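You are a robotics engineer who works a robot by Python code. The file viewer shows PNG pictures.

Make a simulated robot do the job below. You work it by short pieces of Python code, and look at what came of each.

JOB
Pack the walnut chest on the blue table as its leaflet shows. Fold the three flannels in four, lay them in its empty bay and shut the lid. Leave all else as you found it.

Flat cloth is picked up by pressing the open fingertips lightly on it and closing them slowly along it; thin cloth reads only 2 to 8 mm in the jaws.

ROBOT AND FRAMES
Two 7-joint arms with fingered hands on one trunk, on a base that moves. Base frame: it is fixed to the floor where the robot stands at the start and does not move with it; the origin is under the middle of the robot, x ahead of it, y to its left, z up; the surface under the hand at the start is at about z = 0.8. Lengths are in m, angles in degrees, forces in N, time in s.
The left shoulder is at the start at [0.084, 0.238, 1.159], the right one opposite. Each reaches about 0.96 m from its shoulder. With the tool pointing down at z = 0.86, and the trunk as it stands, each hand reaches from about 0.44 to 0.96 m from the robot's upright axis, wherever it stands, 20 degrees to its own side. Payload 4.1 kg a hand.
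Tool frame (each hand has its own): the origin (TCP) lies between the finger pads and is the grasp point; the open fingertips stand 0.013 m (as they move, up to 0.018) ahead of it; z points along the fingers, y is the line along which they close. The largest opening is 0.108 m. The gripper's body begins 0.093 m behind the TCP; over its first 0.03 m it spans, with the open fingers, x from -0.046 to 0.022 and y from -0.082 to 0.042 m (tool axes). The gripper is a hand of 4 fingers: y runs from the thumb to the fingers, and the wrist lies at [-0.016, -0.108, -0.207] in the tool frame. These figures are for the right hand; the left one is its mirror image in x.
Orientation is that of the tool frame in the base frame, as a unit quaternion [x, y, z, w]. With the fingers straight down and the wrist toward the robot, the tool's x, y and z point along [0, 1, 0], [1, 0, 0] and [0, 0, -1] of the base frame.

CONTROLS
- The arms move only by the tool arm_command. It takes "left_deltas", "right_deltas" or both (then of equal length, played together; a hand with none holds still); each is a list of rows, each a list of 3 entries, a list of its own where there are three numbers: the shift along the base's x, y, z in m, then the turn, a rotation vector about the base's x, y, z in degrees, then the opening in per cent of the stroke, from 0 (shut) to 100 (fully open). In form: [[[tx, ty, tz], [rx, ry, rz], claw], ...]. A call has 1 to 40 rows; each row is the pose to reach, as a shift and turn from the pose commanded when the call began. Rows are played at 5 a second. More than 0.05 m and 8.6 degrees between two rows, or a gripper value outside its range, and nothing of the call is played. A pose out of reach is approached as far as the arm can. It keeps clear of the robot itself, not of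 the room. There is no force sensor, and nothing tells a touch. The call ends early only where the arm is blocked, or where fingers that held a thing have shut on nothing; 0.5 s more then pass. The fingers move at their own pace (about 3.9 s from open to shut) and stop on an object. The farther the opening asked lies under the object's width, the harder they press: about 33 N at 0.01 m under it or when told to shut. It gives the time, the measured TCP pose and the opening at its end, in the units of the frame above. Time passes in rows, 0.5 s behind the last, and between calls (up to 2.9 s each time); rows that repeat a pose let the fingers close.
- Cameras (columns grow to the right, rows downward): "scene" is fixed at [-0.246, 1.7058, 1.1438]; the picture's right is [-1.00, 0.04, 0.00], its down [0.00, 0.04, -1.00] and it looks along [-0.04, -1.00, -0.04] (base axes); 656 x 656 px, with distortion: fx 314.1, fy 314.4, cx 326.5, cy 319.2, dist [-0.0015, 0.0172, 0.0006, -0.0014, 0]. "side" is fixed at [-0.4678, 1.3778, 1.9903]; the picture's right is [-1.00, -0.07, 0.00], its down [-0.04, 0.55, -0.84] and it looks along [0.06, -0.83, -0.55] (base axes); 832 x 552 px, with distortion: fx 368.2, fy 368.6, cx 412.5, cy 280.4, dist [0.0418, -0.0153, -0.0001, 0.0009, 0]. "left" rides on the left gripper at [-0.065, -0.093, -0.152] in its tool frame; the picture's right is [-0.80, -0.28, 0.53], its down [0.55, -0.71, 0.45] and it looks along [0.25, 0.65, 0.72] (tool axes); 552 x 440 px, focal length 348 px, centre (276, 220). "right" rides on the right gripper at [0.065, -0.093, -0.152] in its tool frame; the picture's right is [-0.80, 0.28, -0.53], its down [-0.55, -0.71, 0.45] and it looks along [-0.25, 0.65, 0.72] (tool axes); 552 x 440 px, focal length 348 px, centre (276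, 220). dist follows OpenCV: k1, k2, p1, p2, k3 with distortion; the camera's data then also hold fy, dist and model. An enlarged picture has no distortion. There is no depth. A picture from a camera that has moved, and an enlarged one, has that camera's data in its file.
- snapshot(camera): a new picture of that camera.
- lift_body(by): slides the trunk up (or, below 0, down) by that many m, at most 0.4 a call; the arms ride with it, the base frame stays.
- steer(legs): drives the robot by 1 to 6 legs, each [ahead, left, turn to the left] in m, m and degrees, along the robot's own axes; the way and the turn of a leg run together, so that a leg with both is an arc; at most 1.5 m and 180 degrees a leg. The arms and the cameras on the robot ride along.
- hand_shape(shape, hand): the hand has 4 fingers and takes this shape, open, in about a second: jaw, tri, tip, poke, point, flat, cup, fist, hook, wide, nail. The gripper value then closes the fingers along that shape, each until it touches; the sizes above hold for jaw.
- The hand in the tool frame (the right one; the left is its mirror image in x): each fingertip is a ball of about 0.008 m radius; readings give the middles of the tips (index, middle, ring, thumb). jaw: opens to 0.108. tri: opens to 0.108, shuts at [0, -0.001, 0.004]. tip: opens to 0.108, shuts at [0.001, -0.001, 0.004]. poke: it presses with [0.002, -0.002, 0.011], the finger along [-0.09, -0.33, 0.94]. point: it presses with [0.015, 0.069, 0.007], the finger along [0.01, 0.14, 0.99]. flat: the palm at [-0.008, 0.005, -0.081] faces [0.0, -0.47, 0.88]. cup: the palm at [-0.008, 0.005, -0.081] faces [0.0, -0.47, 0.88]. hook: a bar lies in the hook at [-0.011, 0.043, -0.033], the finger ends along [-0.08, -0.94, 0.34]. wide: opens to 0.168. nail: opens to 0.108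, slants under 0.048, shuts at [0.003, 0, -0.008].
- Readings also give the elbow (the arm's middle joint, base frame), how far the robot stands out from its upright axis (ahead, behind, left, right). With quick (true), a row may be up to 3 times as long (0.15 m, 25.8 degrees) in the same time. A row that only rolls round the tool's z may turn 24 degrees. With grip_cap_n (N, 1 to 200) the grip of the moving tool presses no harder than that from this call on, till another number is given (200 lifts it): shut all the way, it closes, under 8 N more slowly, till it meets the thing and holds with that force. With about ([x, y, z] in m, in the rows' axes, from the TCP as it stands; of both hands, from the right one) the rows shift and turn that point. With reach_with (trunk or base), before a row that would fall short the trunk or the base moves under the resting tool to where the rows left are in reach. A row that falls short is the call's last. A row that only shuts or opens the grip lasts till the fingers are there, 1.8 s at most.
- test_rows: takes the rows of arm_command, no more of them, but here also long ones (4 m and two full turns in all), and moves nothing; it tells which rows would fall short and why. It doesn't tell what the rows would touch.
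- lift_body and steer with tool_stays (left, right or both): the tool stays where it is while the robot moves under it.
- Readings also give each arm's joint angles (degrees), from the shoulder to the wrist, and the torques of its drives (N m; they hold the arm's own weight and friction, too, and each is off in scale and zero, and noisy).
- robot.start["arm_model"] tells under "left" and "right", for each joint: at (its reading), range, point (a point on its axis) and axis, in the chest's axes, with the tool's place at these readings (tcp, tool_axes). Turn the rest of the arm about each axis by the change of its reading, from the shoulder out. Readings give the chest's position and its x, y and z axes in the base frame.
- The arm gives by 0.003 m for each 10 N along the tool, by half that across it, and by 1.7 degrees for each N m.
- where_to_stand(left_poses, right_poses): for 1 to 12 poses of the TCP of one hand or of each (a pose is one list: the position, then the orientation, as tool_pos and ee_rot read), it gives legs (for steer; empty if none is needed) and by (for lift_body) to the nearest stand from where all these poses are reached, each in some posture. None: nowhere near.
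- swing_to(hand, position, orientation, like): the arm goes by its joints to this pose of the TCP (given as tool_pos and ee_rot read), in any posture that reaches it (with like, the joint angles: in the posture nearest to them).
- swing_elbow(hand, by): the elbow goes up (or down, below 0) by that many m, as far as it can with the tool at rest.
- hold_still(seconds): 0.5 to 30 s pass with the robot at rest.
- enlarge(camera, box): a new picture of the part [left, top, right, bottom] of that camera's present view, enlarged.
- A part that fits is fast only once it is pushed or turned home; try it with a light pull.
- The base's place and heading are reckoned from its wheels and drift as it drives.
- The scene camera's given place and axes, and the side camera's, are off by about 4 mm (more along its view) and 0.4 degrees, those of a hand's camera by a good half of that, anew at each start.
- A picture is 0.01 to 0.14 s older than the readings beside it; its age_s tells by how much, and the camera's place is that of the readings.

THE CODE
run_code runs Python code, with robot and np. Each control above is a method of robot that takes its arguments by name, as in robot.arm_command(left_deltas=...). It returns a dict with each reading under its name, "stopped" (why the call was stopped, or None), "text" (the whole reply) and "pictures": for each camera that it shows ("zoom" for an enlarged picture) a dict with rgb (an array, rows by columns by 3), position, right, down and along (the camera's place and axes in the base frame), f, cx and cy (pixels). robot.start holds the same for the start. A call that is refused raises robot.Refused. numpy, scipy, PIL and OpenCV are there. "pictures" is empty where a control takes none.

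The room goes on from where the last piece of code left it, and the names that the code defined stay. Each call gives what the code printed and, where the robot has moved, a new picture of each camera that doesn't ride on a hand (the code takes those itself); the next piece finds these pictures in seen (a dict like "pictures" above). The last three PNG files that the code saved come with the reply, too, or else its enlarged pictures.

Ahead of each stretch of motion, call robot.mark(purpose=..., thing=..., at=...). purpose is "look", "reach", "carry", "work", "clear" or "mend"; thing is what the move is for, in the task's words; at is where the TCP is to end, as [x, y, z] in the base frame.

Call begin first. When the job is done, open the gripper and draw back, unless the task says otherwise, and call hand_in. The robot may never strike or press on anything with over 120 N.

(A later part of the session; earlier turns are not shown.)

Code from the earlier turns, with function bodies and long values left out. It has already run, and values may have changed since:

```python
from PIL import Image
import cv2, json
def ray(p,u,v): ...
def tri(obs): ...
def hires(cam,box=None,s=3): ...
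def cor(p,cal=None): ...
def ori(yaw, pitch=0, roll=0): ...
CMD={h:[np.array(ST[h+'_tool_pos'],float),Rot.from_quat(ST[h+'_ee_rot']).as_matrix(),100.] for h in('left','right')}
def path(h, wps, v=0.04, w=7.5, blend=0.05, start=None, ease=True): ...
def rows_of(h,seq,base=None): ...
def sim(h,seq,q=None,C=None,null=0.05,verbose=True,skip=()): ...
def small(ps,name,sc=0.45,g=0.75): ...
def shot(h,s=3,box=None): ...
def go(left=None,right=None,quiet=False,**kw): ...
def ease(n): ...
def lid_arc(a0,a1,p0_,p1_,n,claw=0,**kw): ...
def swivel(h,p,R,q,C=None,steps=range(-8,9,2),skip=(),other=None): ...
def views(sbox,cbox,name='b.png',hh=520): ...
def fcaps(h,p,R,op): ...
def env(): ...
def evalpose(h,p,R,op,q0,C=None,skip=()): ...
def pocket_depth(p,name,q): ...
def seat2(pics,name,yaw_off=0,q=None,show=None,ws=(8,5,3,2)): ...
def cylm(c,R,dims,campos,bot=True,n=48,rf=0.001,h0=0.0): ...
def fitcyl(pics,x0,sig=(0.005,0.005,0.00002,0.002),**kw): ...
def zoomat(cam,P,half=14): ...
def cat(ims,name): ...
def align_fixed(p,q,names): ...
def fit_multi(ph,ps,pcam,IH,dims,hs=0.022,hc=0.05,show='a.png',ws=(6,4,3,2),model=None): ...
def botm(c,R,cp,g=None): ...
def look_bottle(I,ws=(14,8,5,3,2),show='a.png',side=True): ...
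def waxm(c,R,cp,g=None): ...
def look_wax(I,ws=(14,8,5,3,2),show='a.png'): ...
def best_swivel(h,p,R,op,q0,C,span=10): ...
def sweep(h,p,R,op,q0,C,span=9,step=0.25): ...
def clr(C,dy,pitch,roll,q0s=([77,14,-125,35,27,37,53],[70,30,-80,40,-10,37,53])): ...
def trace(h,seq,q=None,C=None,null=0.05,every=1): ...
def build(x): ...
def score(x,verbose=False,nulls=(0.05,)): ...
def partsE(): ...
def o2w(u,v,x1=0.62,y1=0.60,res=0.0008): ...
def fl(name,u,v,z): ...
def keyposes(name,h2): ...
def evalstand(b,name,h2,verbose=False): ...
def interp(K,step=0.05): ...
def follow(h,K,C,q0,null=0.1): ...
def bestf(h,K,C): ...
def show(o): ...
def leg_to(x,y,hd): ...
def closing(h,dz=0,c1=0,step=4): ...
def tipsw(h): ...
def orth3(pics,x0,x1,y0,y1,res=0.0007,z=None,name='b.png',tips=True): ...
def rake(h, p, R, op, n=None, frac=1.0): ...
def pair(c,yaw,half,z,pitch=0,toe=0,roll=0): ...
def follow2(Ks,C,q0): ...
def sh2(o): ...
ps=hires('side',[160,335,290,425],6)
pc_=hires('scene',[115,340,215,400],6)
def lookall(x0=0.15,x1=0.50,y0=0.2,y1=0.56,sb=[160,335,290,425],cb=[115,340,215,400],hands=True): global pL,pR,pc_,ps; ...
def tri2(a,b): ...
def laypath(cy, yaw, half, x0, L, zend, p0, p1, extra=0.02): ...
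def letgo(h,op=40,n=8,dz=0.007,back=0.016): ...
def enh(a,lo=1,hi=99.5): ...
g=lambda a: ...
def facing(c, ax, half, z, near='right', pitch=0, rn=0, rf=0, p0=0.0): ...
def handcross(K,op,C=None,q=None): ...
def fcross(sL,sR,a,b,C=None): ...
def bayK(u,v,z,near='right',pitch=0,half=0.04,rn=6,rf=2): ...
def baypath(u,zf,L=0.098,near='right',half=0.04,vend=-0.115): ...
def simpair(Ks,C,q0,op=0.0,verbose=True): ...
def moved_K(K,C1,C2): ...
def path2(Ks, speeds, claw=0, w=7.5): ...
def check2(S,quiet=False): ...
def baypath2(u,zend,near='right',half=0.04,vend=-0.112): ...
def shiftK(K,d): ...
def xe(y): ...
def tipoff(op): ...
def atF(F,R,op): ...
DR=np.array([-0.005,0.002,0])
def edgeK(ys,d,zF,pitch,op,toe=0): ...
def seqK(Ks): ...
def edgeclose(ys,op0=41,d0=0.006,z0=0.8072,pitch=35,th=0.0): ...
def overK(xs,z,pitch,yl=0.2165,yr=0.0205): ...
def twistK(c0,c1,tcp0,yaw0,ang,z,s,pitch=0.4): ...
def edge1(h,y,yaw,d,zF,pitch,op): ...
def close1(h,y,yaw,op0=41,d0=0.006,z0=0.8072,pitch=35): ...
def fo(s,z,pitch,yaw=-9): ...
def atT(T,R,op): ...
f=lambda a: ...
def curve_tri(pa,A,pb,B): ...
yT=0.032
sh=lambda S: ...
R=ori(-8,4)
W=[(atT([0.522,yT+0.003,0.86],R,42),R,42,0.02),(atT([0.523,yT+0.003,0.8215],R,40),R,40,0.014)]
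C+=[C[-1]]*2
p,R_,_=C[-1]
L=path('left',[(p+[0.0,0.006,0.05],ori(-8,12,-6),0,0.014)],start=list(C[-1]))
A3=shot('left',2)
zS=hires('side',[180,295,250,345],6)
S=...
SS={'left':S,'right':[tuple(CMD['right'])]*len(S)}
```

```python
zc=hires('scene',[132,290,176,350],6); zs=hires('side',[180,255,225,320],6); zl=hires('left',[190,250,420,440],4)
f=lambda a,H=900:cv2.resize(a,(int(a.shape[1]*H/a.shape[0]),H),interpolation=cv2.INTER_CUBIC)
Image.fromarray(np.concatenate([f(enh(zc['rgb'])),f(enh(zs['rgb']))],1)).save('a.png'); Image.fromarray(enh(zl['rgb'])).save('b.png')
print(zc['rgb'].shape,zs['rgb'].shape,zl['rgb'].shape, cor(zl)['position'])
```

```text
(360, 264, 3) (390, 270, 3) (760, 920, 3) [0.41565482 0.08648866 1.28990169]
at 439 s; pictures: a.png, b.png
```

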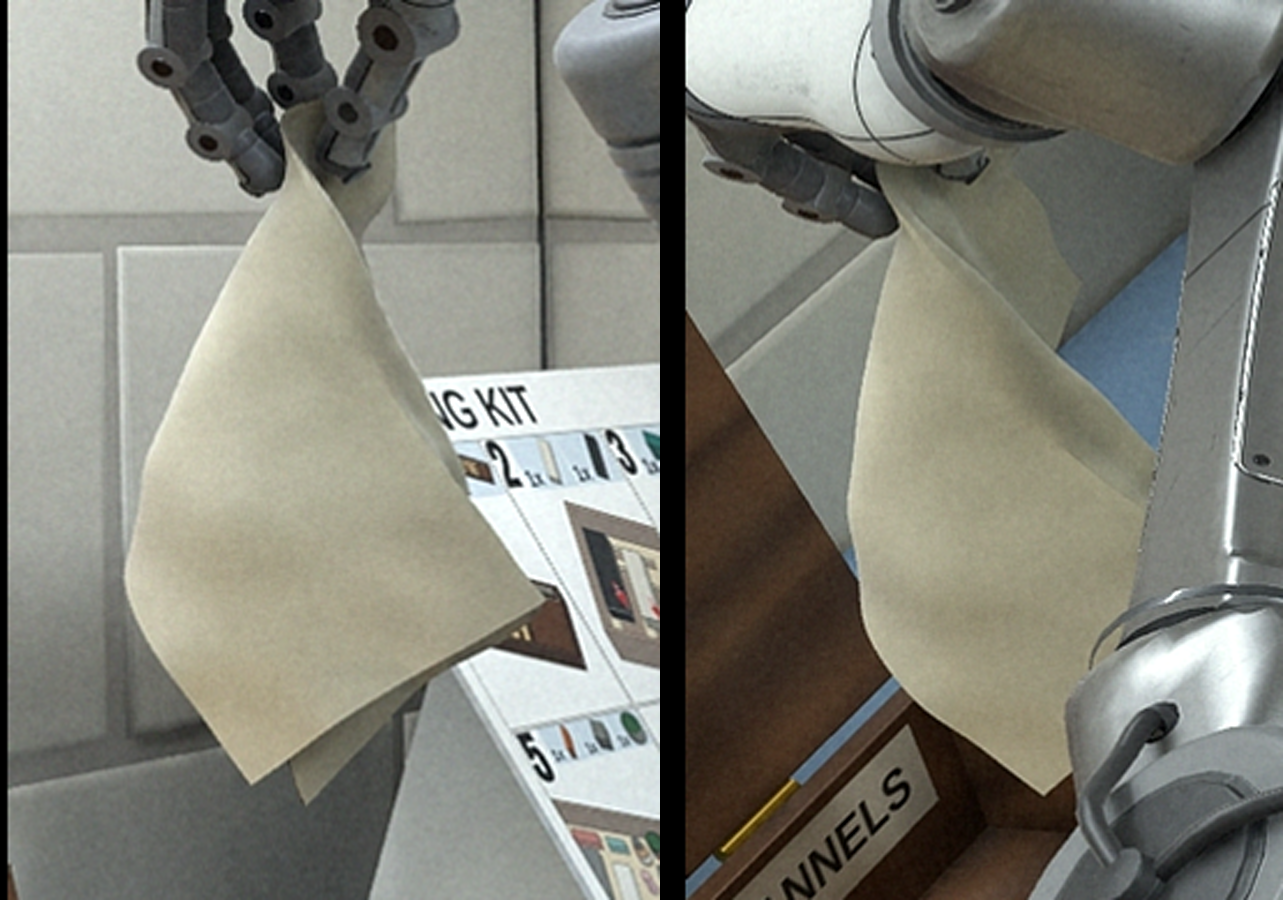

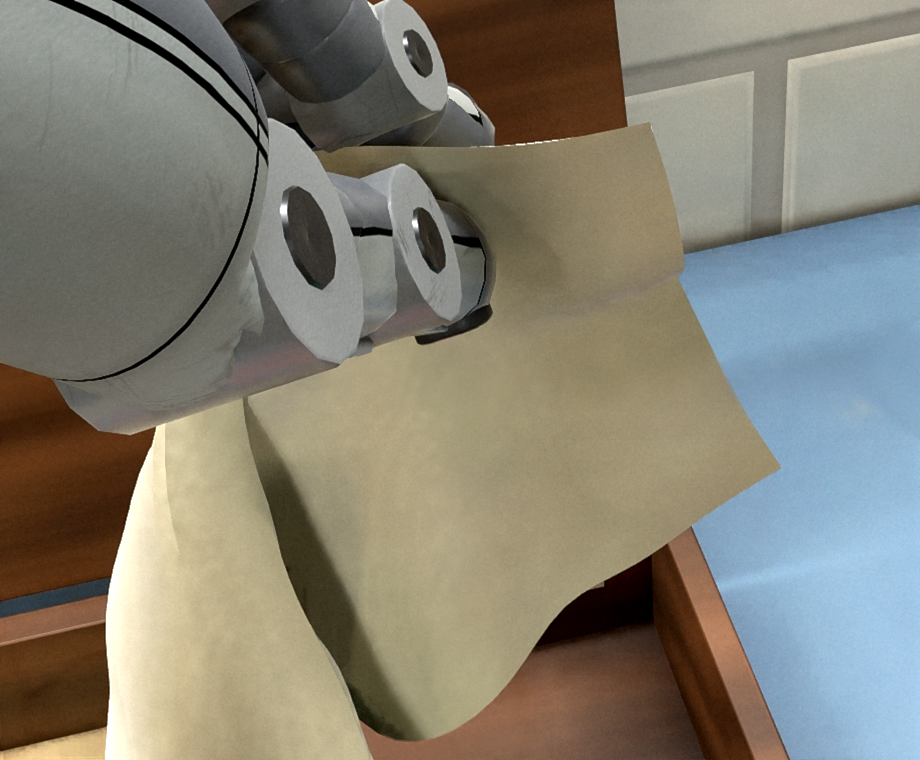

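```python
def W_(p): q=cor(p); q['position']=np.array(q['position'])+DR; return q
kc=360/900; ks=390/900; w0=660
c_=lambda u,v:(W_(zc),u*kc,v*kc); s_=lambda u,v:(W_(zs),(u-w0)*ks,v*ks); l_=lambda u,v:(cor(zl),u,v)
print('C2',tri([l_(779,467),s_(1081,280)]))
print('kink',tri([l_(683,271),s_(1046,212)]))
print('bottom',tri([c_(251,785),s_(1044,795)]))
print('left bend',tri([c_(125,578),s_(862,625)]))
for nm,uv in dict(M=(651,123),C1=(603,586)).items():
    o,d=ray(cor(zl),*uv); print(nm,[ (o+d*t).round(3) for t in (0.17,0.19,0.21,0.25,0.28,0.31)])
for nm,uv in dict(Mp=(545,600),b2=(305,805)).items():
    o,d=ray(W_(zc),uv[0]*kc,uv[1]*kc); print(nm,[ (o+d*(y-o[1])/d[1]).round(3) for y in (0.05,0.1,0.15)])
```

```text
C2 (array([0.5632282 , 0.00698711, 1.07312072]), [0.0002, 0.0002])
kink (array([0.56495807, 0.01944077, 1.1119012 ]), [0.0081, 0.0081])
bottom (array([0.5509961 , 0.12519904, 0.94813707]), [0.0002, 0.0002])
left bend (array([0.5893913 , 0.12639667, 1.01641359]), [0.0003, 0.0003])
M [array([0.537, 0.039, 1.18 ]), array([0.551, 0.034, 1.168]), array([0.565, 0.028, 1.155]), array([0.594, 0.017, 1.129]), array([0.615, 0.009, 1.11 ]), array([0.637, 0.   , 1.09 ])]
C1 [array([0.504, 0.058, 1.148]), array([0.515, 0.055, 1.131]), array([0.525, 0.052, 1.114]), array([0.546, 0.045, 1.081]), array([0.562, 0.04 , 1.055]), array([0.577, 0.035, 1.03 ])]
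Mp [array([0.489, 0.05 , 1.003]), array([0.467, 0.1  , 1.008]), array([0.444, 0.15 , 1.012])]
b2 [array([0.571, 0.05 , 0.932]), array([0.547, 0.1  , 0.938]), array([0.522, 0.15 , 0.945])]
at 439 s; pictures: none, as the robot has not moved
```

```python
ps=hires('side',[235,322,295,365],6); pc_=hires('scene',[175,355,235,390],6); pR=shot('right',2)
orth3([W_(ps) if False else ps,pR],0.18,0.42,0.04,0.26,res=0.0004)
f=lambda a,H=540:cv2.resize(a,(int(a.shape[1]*H/a.shape[0]),H),interpolation=cv2.INTER_CUBIC)
Image.fromarray(np.concatenate([f(ps['rgb']),f(pc_['rgb'])],1)).save('c.png')
```

```text
at 443 s; pictures: b.png, c.png
```

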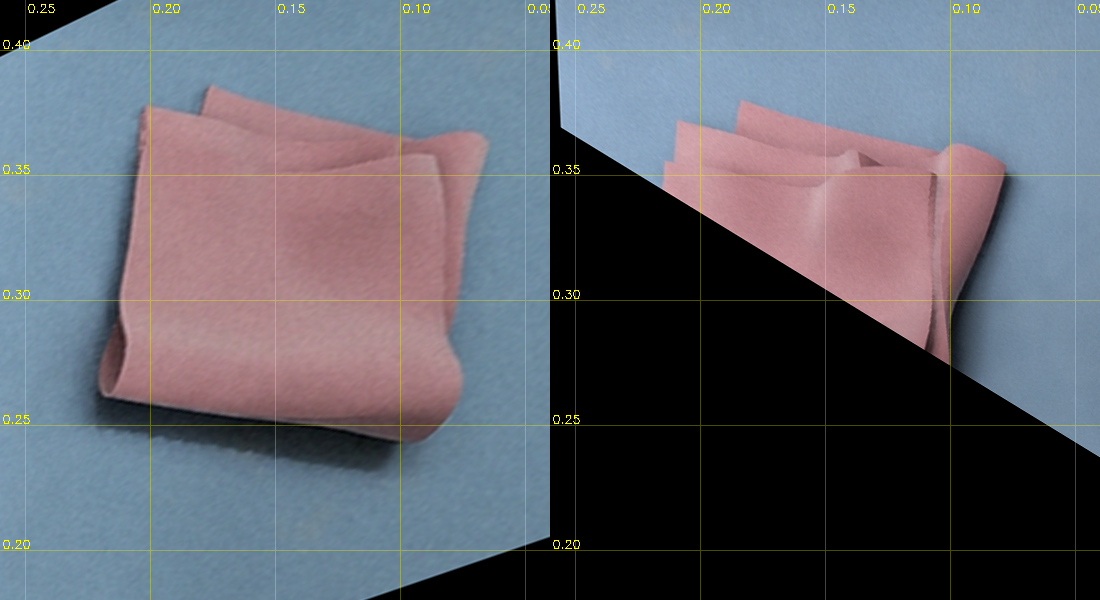

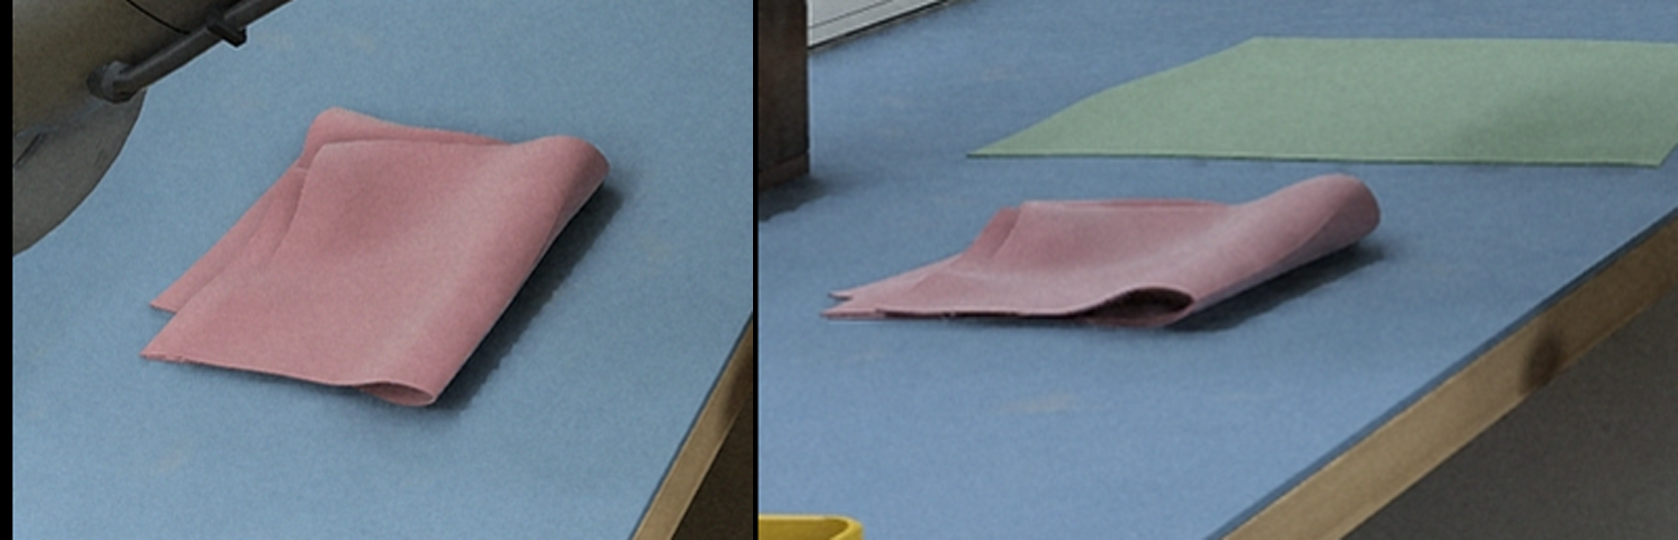

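```python
def Fpose(F,yaw,pitch,op): R=ori(yaw,pitch); return (atF(F,R,op),R,float(op))
def pdrag(h,F0,yaw,zF,dy=0.0,step=0.009):
    F0=np.array(F0,float); y1=F0[1]+dy; x1=xe(y1)+DR[0]+0.006; xs=x1+0.060
    n=int(np.ceil((F0[0]-x1)/step))+1; S=[]
    for k in range(1,n+1):
        s=k/n; s=0.35*s*s*(3-2*s)+0.65*s; x=F0[0]+(x1-F0[0])*s; t=np.clip((xs-x)/(xs-x1),0,1)
        S.append(Fpose([x,F0[1]+dy*s,zF],yaw,-3+38*t,60-19*t))
    return S
F0=[0.279,0.160]; ywp=-8.5; zF=0.8095
pre=Fpose(F0+[0.85],ywp,-3,60); dn=Fpose(F0+[zF],ywp,-3,60)
Ks=[{'left':(np.array([0.47,0.24,1.18]),ori(-8,26,-30)),'right':(np.array([0.262,0.0,0.915]),ori(8,2)),'claw':{'left':0,'right':64}},
    {'left':(np.array([0.38,0.40,1.185]),ori(-8,30,-30)),'right':(pre[0]+[0,-0.02,0.02],ori(-6,-2)),'claw':{'left':0,'right':60}},
    {'left':(np.array([0.38,0.40,1.185]),ori(-8,30,-30)),'right':(pre[0],pre[1]),'claw':{'left':0,'right':60}}]
SS=path2(Ks,[0.035,0.035,0.02]); print(len(SS['left'])); check2(SS)
D=path('right',[(dn[0],dn[1],60,0.012)],start=list(pre))+pdrag('right',F0,ywp,zF,dy=0.012)
for p,R_,c in D: print(p.round(3),round(c),'F',(p+R_@tipoff(c)[0]).round(3),'T',(p+R_@tipoff(c)[1]).round(3))
S2={'left':SS['left']+[SS['left'][-1]]*len(D),'right':SS['right']+D}; check2(S2)
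```

```text
15
left 15 rows ikerr 0.0 q [  3.  78. -18. 137.  13. -38.  96.] elbow [-0.05  0.73  1.25] {}
right 15 rows ikerr 0.0 q [  38.   15.  -86.  110.    5. -101.  101.] elbow [ 0.11 -0.17  1.04] {}
cross 0.244 ('wrist', 'cam', 14) margins 7 11 every row is in reach
[0.239 0.166 0.854] 60 F [0.279 0.16  0.847] T [0.199 0.172 0.853]
[0.239 0.166 0.847] 60 F [0.279 0.16  0.84 ] T [0.199 0.172 0.846]
[0.239 0.166 0.836] 60 F [0.279 0.16  0.83 ] T [0.199 0.172 0.835]
[0.239 0.166 0.826] 60 F [0.279 0.16  0.819] T [0.199 0.172 0.825]
[0.239 0.166 0.819] 60 F [0.279 0.16  0.812] T [0.199 0.172 0.818]
[0.239 0.166 0.816] 60 F [0.279 0.16  0.81 ] T [0.199 0.172 0.815]
[0.233 0.167 0.816] 60 F [0.273 0.161 0.81 ] T [0.193 0.173 0.815]
[0.226 0.167 0.816] 60 F [0.266 0.161 0.81 ] T [0.186 0.173 0.815]
[0.218 0.168 0.816] 60 F [0.258 0.162 0.81 ] T [0.178 0.174 0.815]
[0.21  0.169 0.816] 60 F [0.249 0.163 0.81 ] T [0.17  0.175 0.815]
[0.201 0.17  0.816] 60 F [0.24  0.164 0.81 ] T [0.161 0.176 0.815]
[0.191 0.171 0.816] 60 F [0.231 0.165 0.81 ] T [0.151 0.177 0.815]
[0.182 0.172 0.815] 59 F [0.221 0.166 0.81 ] T [0.142 0.178 0.813]
[0.173 0.173 0.811] 56 F [0.211 0.167 0.81 ] T [0.136 0.178 0.805]
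[0.165 0.173 0.807] 53 F [0.202 0.168 0.81 ] T [0.13  0.179 0.797]
[0.158 0.174 0.804] 50 F [0.193 0.169 0.81 ] T [0.126 0.179 0.791]
[0.152 0.175 0.801] 48 F [0.184 0.17  0.81 ] T [0.122 0.179 0.786]
[0.146 0.175 0.799] 45 F [0.176 0.171 0.81 ] T [0.118 0.179 0.781]
[0.141 0.176 0.797] 43 F [0.169 0.171 0.81 ] T [0.116 0.179 0.778]
[0.136 0.176 0.796] 41 F [0.163 0.172 0.81 ] T [0.114 0.179 0.776]
left 35 rows ikerr 0.0 q [  5.  83. -23. 135.   6. -34. 107.] elbow [-0.05  0.74  1.28] {}
right 35 rows ikerr 0.0 q [  5.   7. -90.  84. -67. -91. 105.] elbow [-0.11 -0.14  0.95] {'table': (0.001, 'fi', 20)}
cross 0.244 ('wrist', 'cam', 14) margins 7 11 every row is in reach
at 447 s; pictures: scene, side
```

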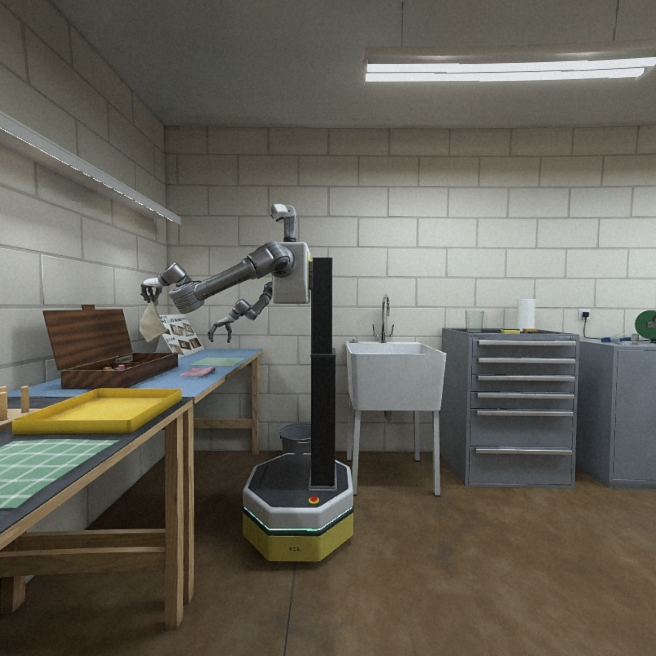

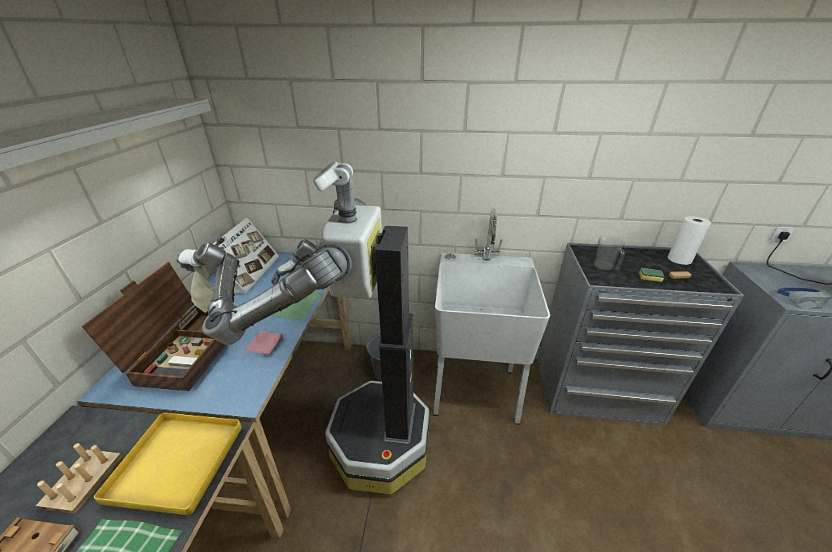

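```python
PK=(np.array([0.47,0.39,1.16]),ori(-8,26,-30))
Ks=[{'left':(np.array([0.51,0.24,1.17]),ori(-8,24,-30)),'right':(np.array([0.262,0.0,0.915]),ori(8,2)),'claw':{'left':0,'right':64}},
    {'left':PK,'right':(pre[0]+[0,-0.02,0.02],ori(-6,-2)),'claw':{'left':0,'right':60}},
    {'left':PK,'right':(pre[0],pre[1]),'claw':{'left':0,'right':60}}]
SS=path2(Ks,[0.035,0.035,0.02])
S2={'left':SS['left']+[SS['left'][-1]]*len(D),'right':SS['right']+D}
if check2(S2):
    robot.mark(purpose='reach',thing='pink flannel',at=[round(float(v),3) for v in dn[0]])
    go(left=S2['left'][:len(SS['left'])+6],right=S2['right'][:len(SS['left'])+6])
    robot.mark(purpose='carry',thing='pink flannel',at=[round(float(v),3) for v in D[-1][0]])
    go(right=D[6:])
    lookall(0.08,0.36,0.04,0.30,sb=[245,315,325,375],cb=[190,355,245,395])
```

```text
left 33 rows ikerr 0.0 q [ 22.  70. -29. 123.  27. -38.  82.] elbow [0.03 0.7  1.22] {}
right 33 rows ikerr 0.0 q [  5.   7. -90.  84. -67. -91. 105.] elbow [-0.11 -0.14  0.95] {'table': (0.001, 'fi', 18)}
cross 0.243 ('wrist', 'cam', 12) margins 21 11 every row is in reach
left t 455.3 pos [0.4699 0.3902 1.1602] err mm [-0.1  0.2  0.2] deg [-0.02  0.27  0.15] open 0.0 q [ 22.  70. -29. 124.  27. -39.  83.] elb [0.026, 0.702, 1.217] trunk 1.334
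right t 455.3 pos [0.2389 0.1678 0.8163] err mm [-0.4  1.9  0.5] deg [-0.06 -0.07  0.06] open 0.0654 q [ 38.  15. -90. 105.   3. -96. 105.] elb [0.104, -0.172, 1.039] trunk 1.334
right t 458.7 pos [0.1359 0.1779 0.7962] err mm [-0.4  1.9  0.5] deg [-0.21  0.02  0.01] open 0.043 q [  20.    7. -107.   86.  -49. -107.  114.] elb [-0.021, -0.131, 0.969] trunk 1.334
at 462 s; pictures: scene, side, b.png, a.png, c.png
```

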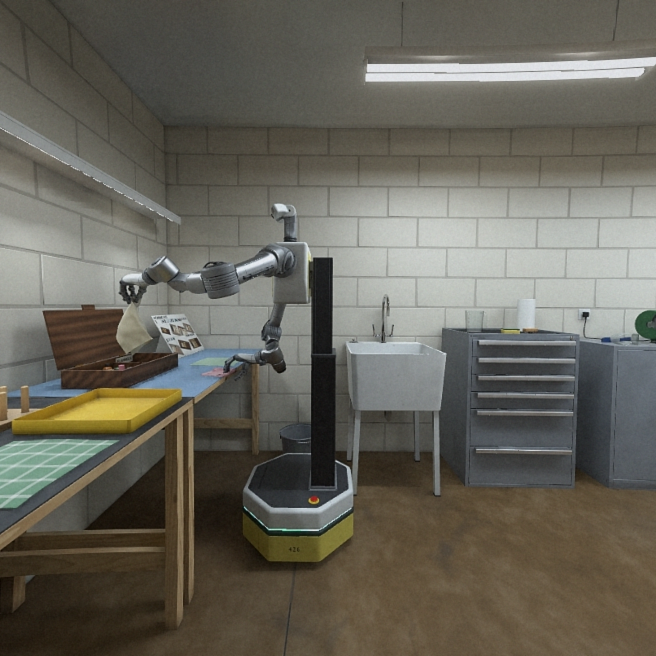

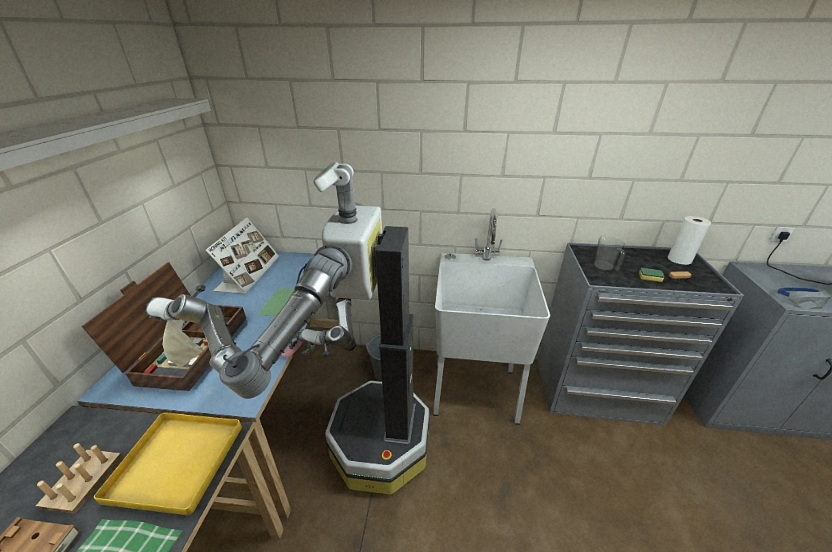

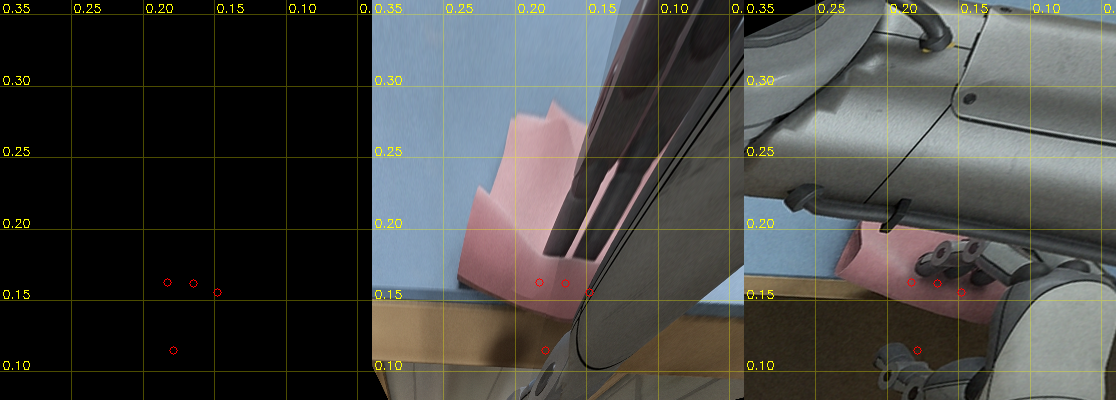

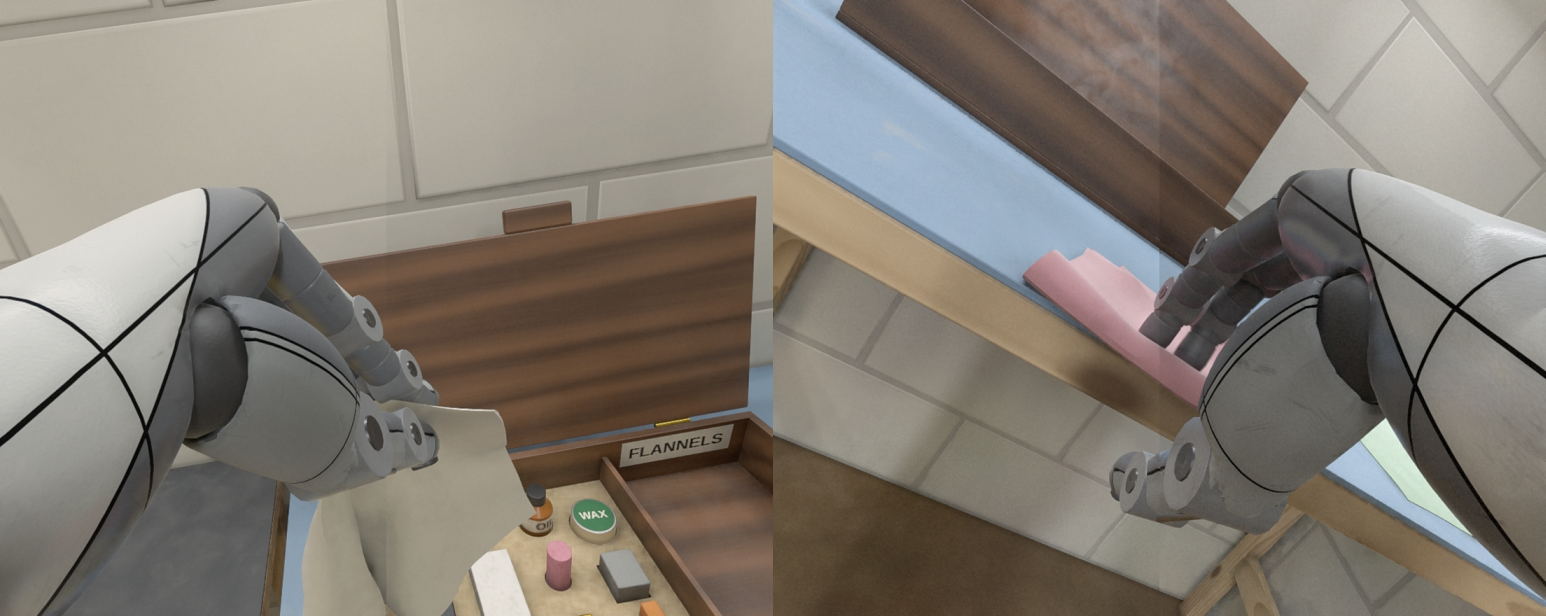

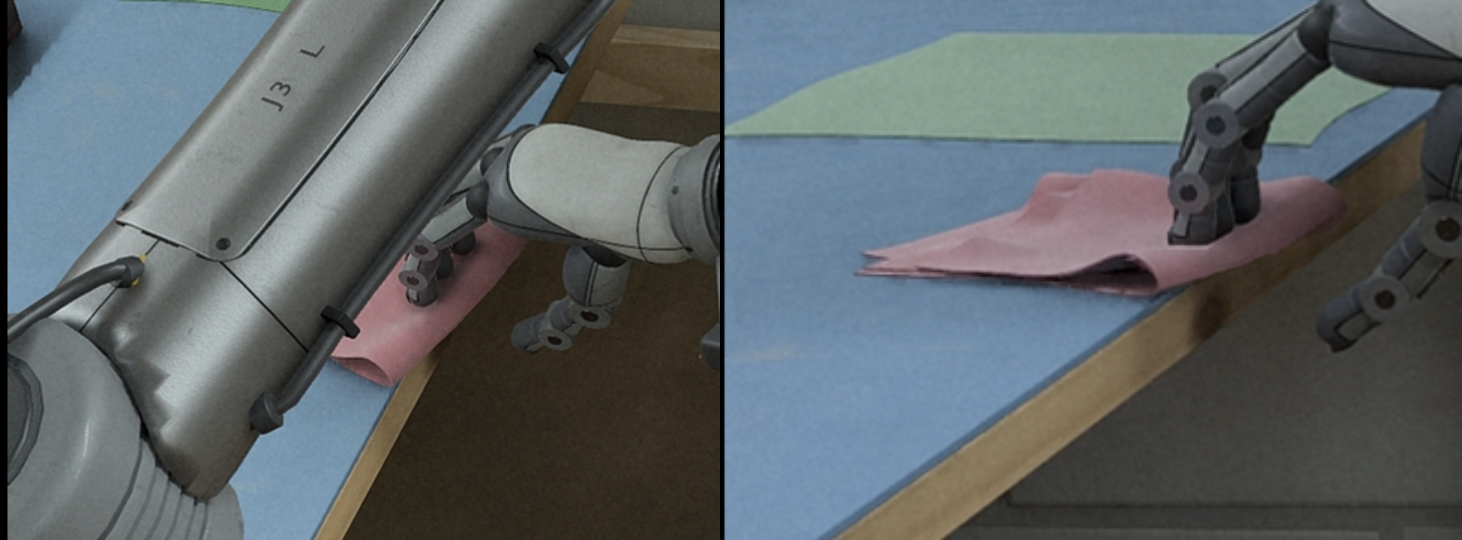

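```python
zc=hires('scene',[196,364,240,386],6); zr=hires('right',[170,160,340,300],6)
Image.fromarray(cv2.resize(enh(zc['rgb']),None,fx=5,fy=5,interpolation=cv2.INTER_CUBIC)).save('a.png'); Image.fromarray(enh(zr['rgb'])).save('b.png')
print(tipsw('right'))
```

```text
[[0.16242147 0.18258393 0.80868569]
 [0.16148147 0.1646307  0.80995769]
 [0.15529109 0.1474626  0.81166223]
 [0.11439863 0.17881291 0.77743307]]
at 465 s; pictures: a.png, b.png
```

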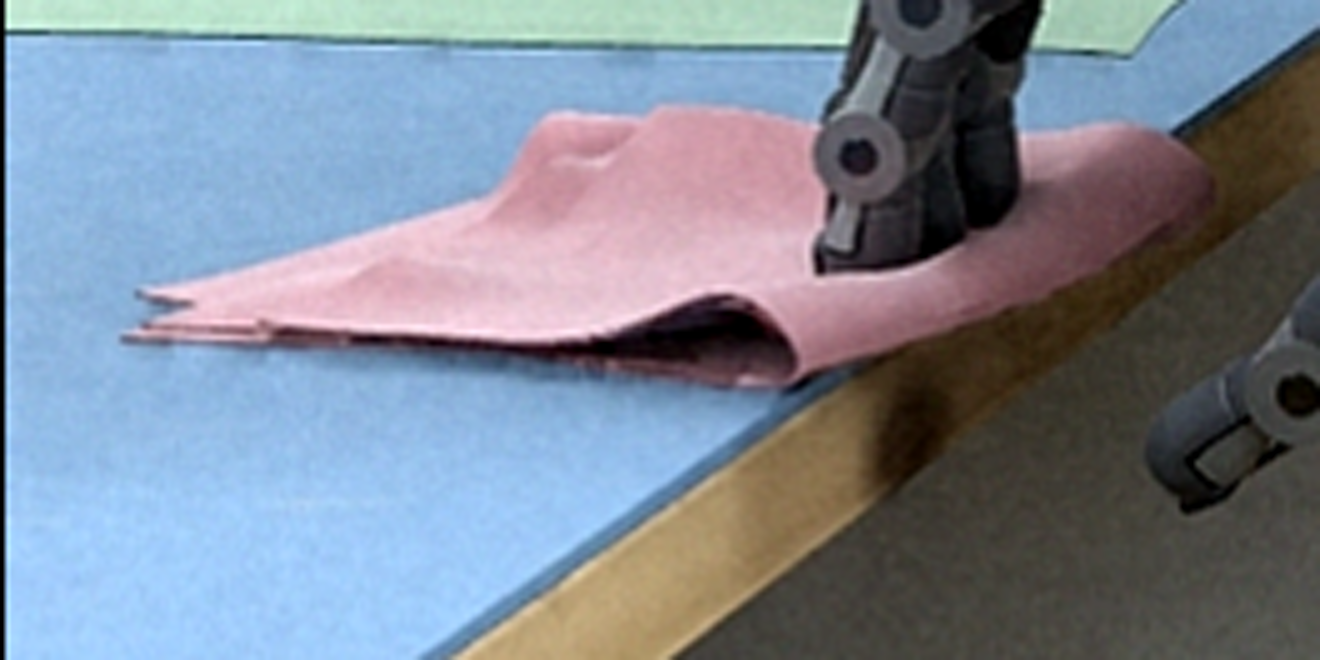

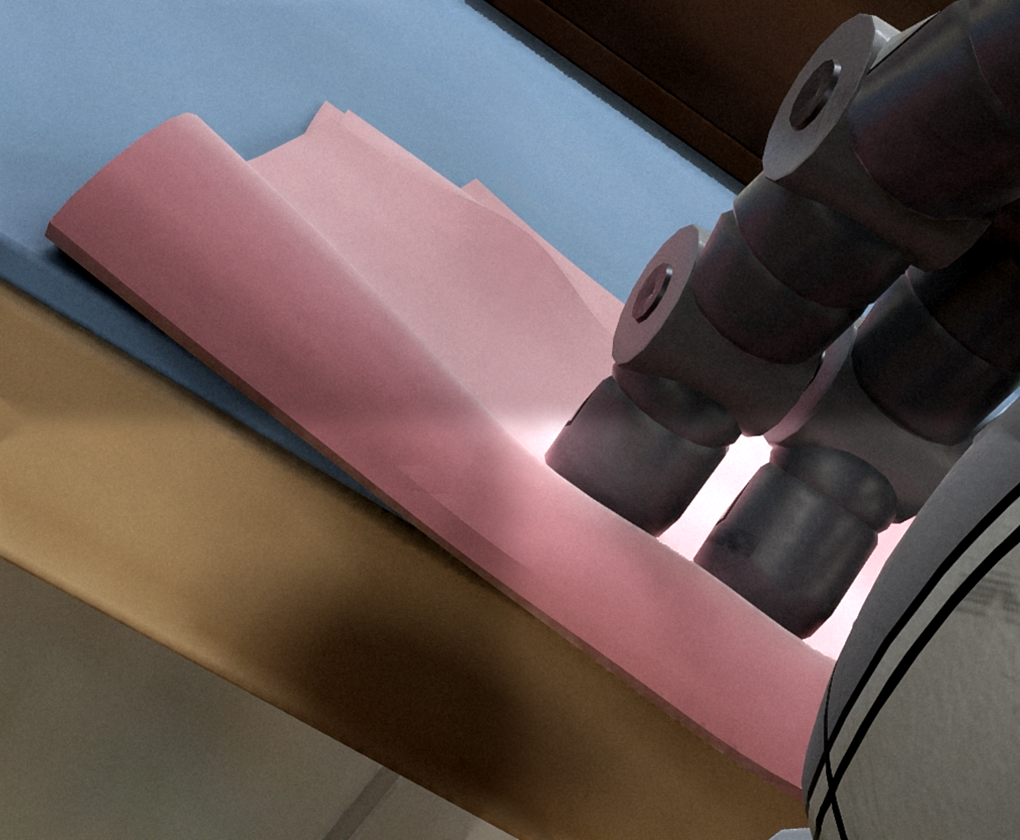

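```python
y=0.168; yw=-9
S=[edge1('right',0.170,yw,0.008,0.8145,35,41),edge1('right',0.169,yw,0.015,0.820,35,41),edge1('right',y,yw,0.022,0.818,35,41),edge1('right',y,yw,0.025,0.812,35,41),edge1('right',y,yw,0.025,0.808,35,41),edge1('right',y,yw,0.024,0.808,35,41),
   edge1('right',y,yw,0.019,0.808,35,41),edge1('right',y,yw,0.013,0.808,35,41),edge1('right',y,yw,0.008,0.808,35,41),edge1('right',y,yw,0.006,0.808,35,41)]
S+=close1('right',y,yw,z0=0.8085)
sim('right',sh(S)); t_=robot.test_rows(right_deltas=rows_of('right',S))['text']; print(t_[:60])
if t_.startswith('every'):
    robot.mark(purpose='reach',thing='pink flannel',at=[round(float(v),3) for v in S[-1][0]])
    go(right=S,grip_cap_n=14)
    zc=hires('scene',[196,360,244,388],6); pR=shot('right',2)
    Image.fromarray(cv2.resize(enh(zc['rgb']),None,fx=4,fy=4,interpolation=cv2.INTER_CUBIC)).save('a.png'); Image.fromarray(pR['rgb']).save('b.png')
```

```text
right 22 rows ikerr 0.0 q [ -9.   5. -72.  87. -81. -74.  97.] elbow [-0.19 -0.11  0.95] {'table': (-0.0, 'fm', 7)}
every row is in reach
right fingertips at the last pose, as 
right t 472.1 pos [0.1453 0.1724 0.8128] err mm [-0.8  0.7 -0.6] deg [-0.38 -0.4   0.13] open 0.0083 q [ 10.   9. -95.  88. -61. -98. 105.] elb [-0.075, -0.143, 0.957] trunk 1.334
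at 473 s; pictures: scene, side, a.png, b.png
```

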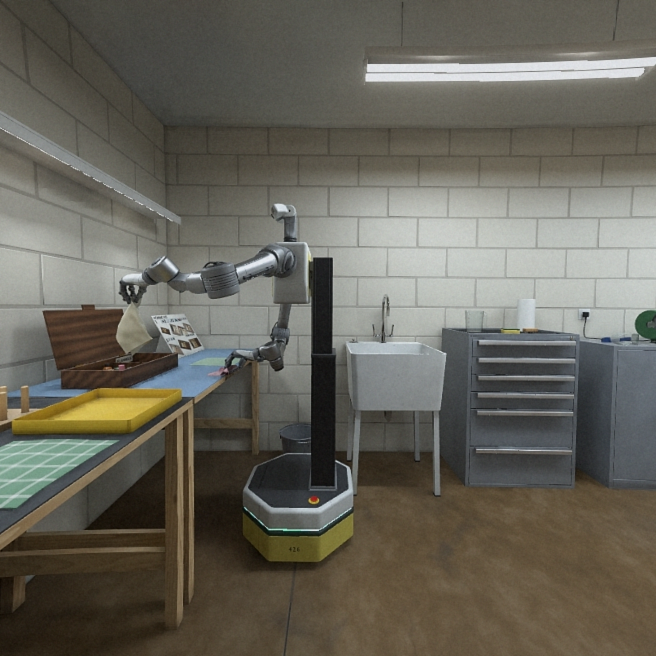

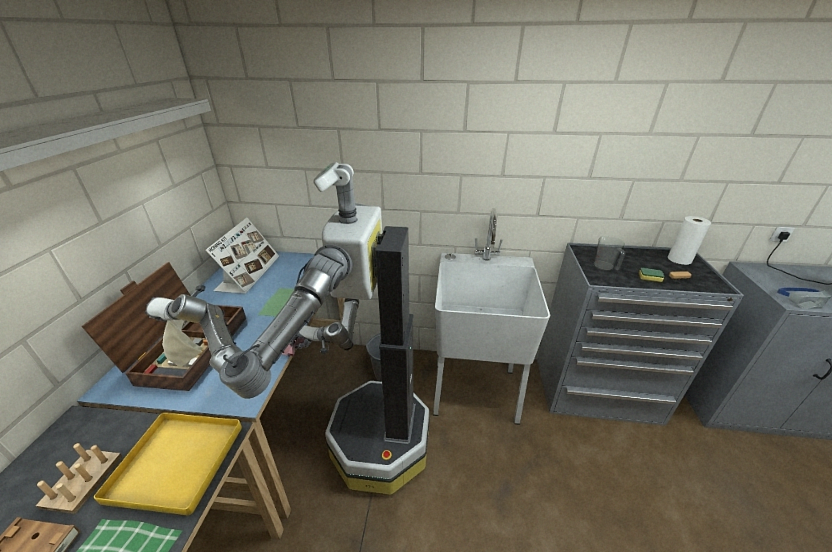

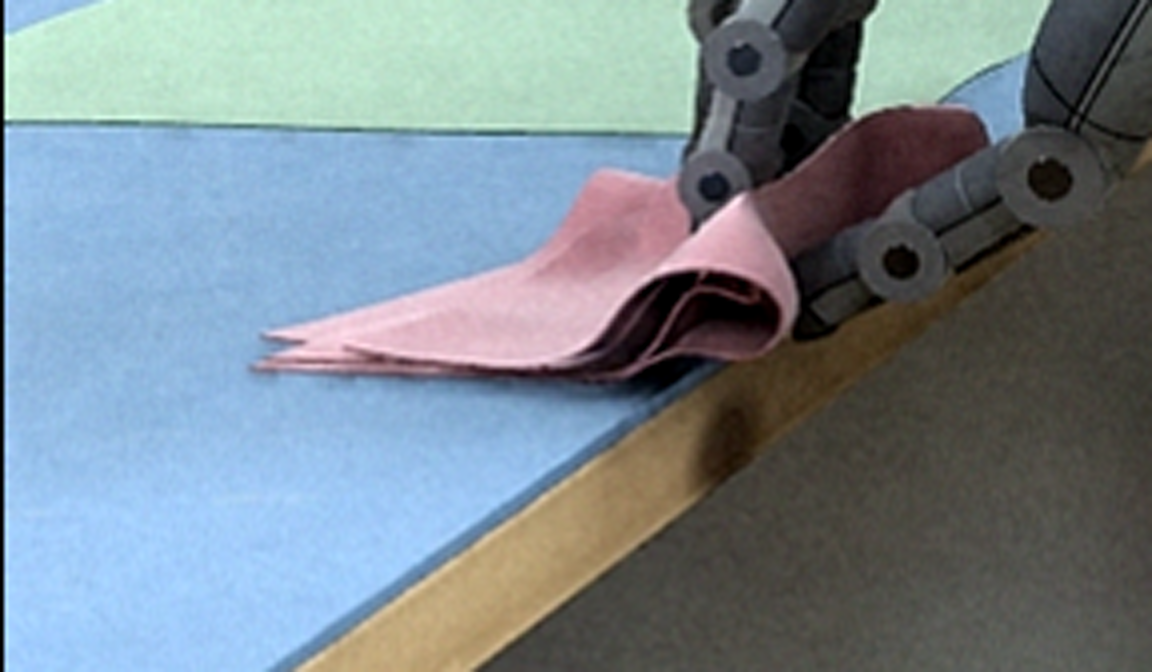

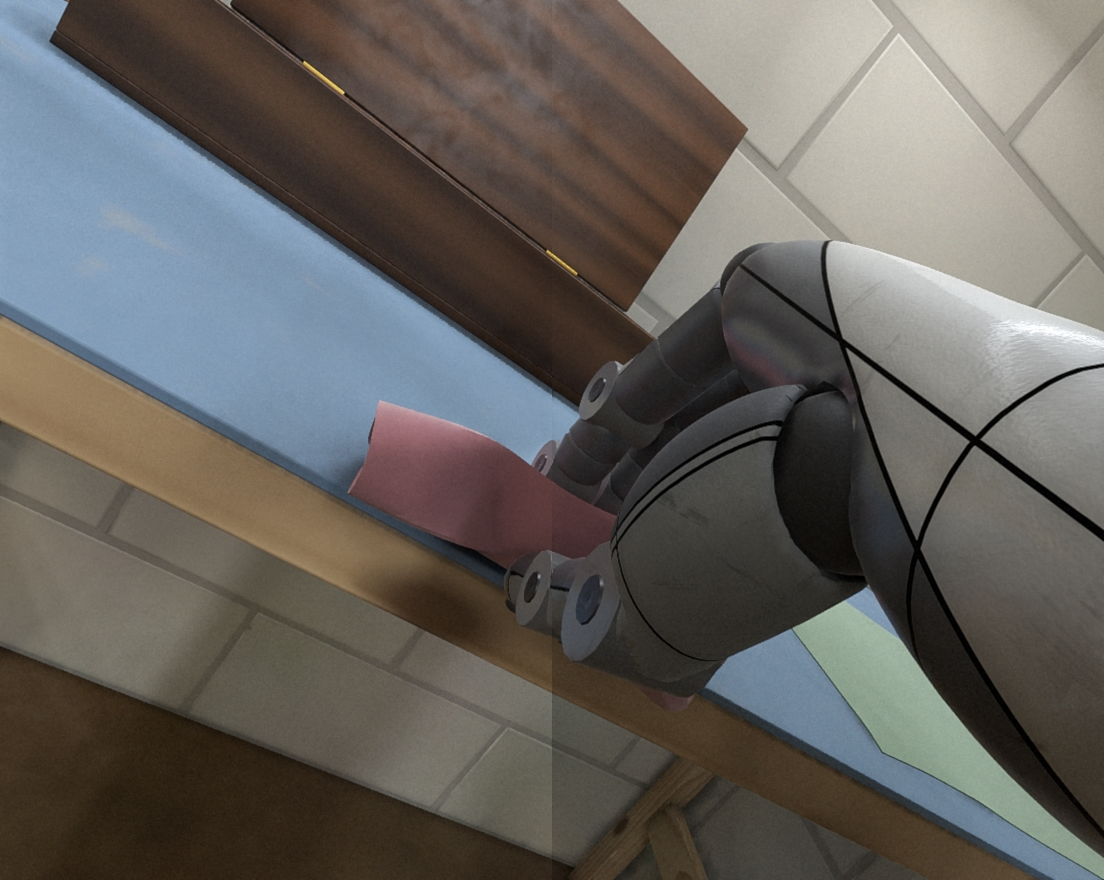

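```python
S=path('right',[(np.array([0.175,0.168,0.875]),ori(-8,36),0,0.018),(np.array([0.25,0.14,0.96]),ori(-4,38),0,0.03),(np.array([0.38,0.09,0.995]),ori(0,40),0,0.035)])
SS={'right':S,'left':[tuple(CMD['left'])]*len(S)}
if check2(SS):
    robot.mark(purpose='carry',thing='pink flannel',at=[0.585,0.062,0.828])
    go(right=S)
    zc=hires('scene',[160,310,220,365],6); pR=shot('right',2); zs=hires('side',[220,270,300,330],6)
    Image.fromarray(np.concatenate([f(enh(zc['rgb']),660),f(zs['rgb'],660)],1)).save('a.png'); small([pR,shot('left',2)],'b.png',0.7)
```

```text
left 14 rows ikerr 0.0 q [ 23.  70. -30. 123.  27. -38.  82.] elbow [0.03 0.7  1.22] {}
right 14 rows ikerr 0.0 q [ 17.  15. -56. 108. -47. -67.  70.] elbow [-0.01 -0.19  0.98] {'table': (0.016, 'fi', 0)}
cross 0.281 ('wrist', 'cam', 10) margins 21 21 every row is in reach
right t 479.7 pos [0.3797 0.0905 0.9946] err mm [-0.3  0.5 -0.4] deg [-0.23 -0.28 -0.08] open 0.0061 q [ 32.  26. -74. 110. -40. -81.  87.] elb [0.073, -0.246, 1.04] trunk 1.334
at 480 s; pictures: scene, side, a.png, b.png
```

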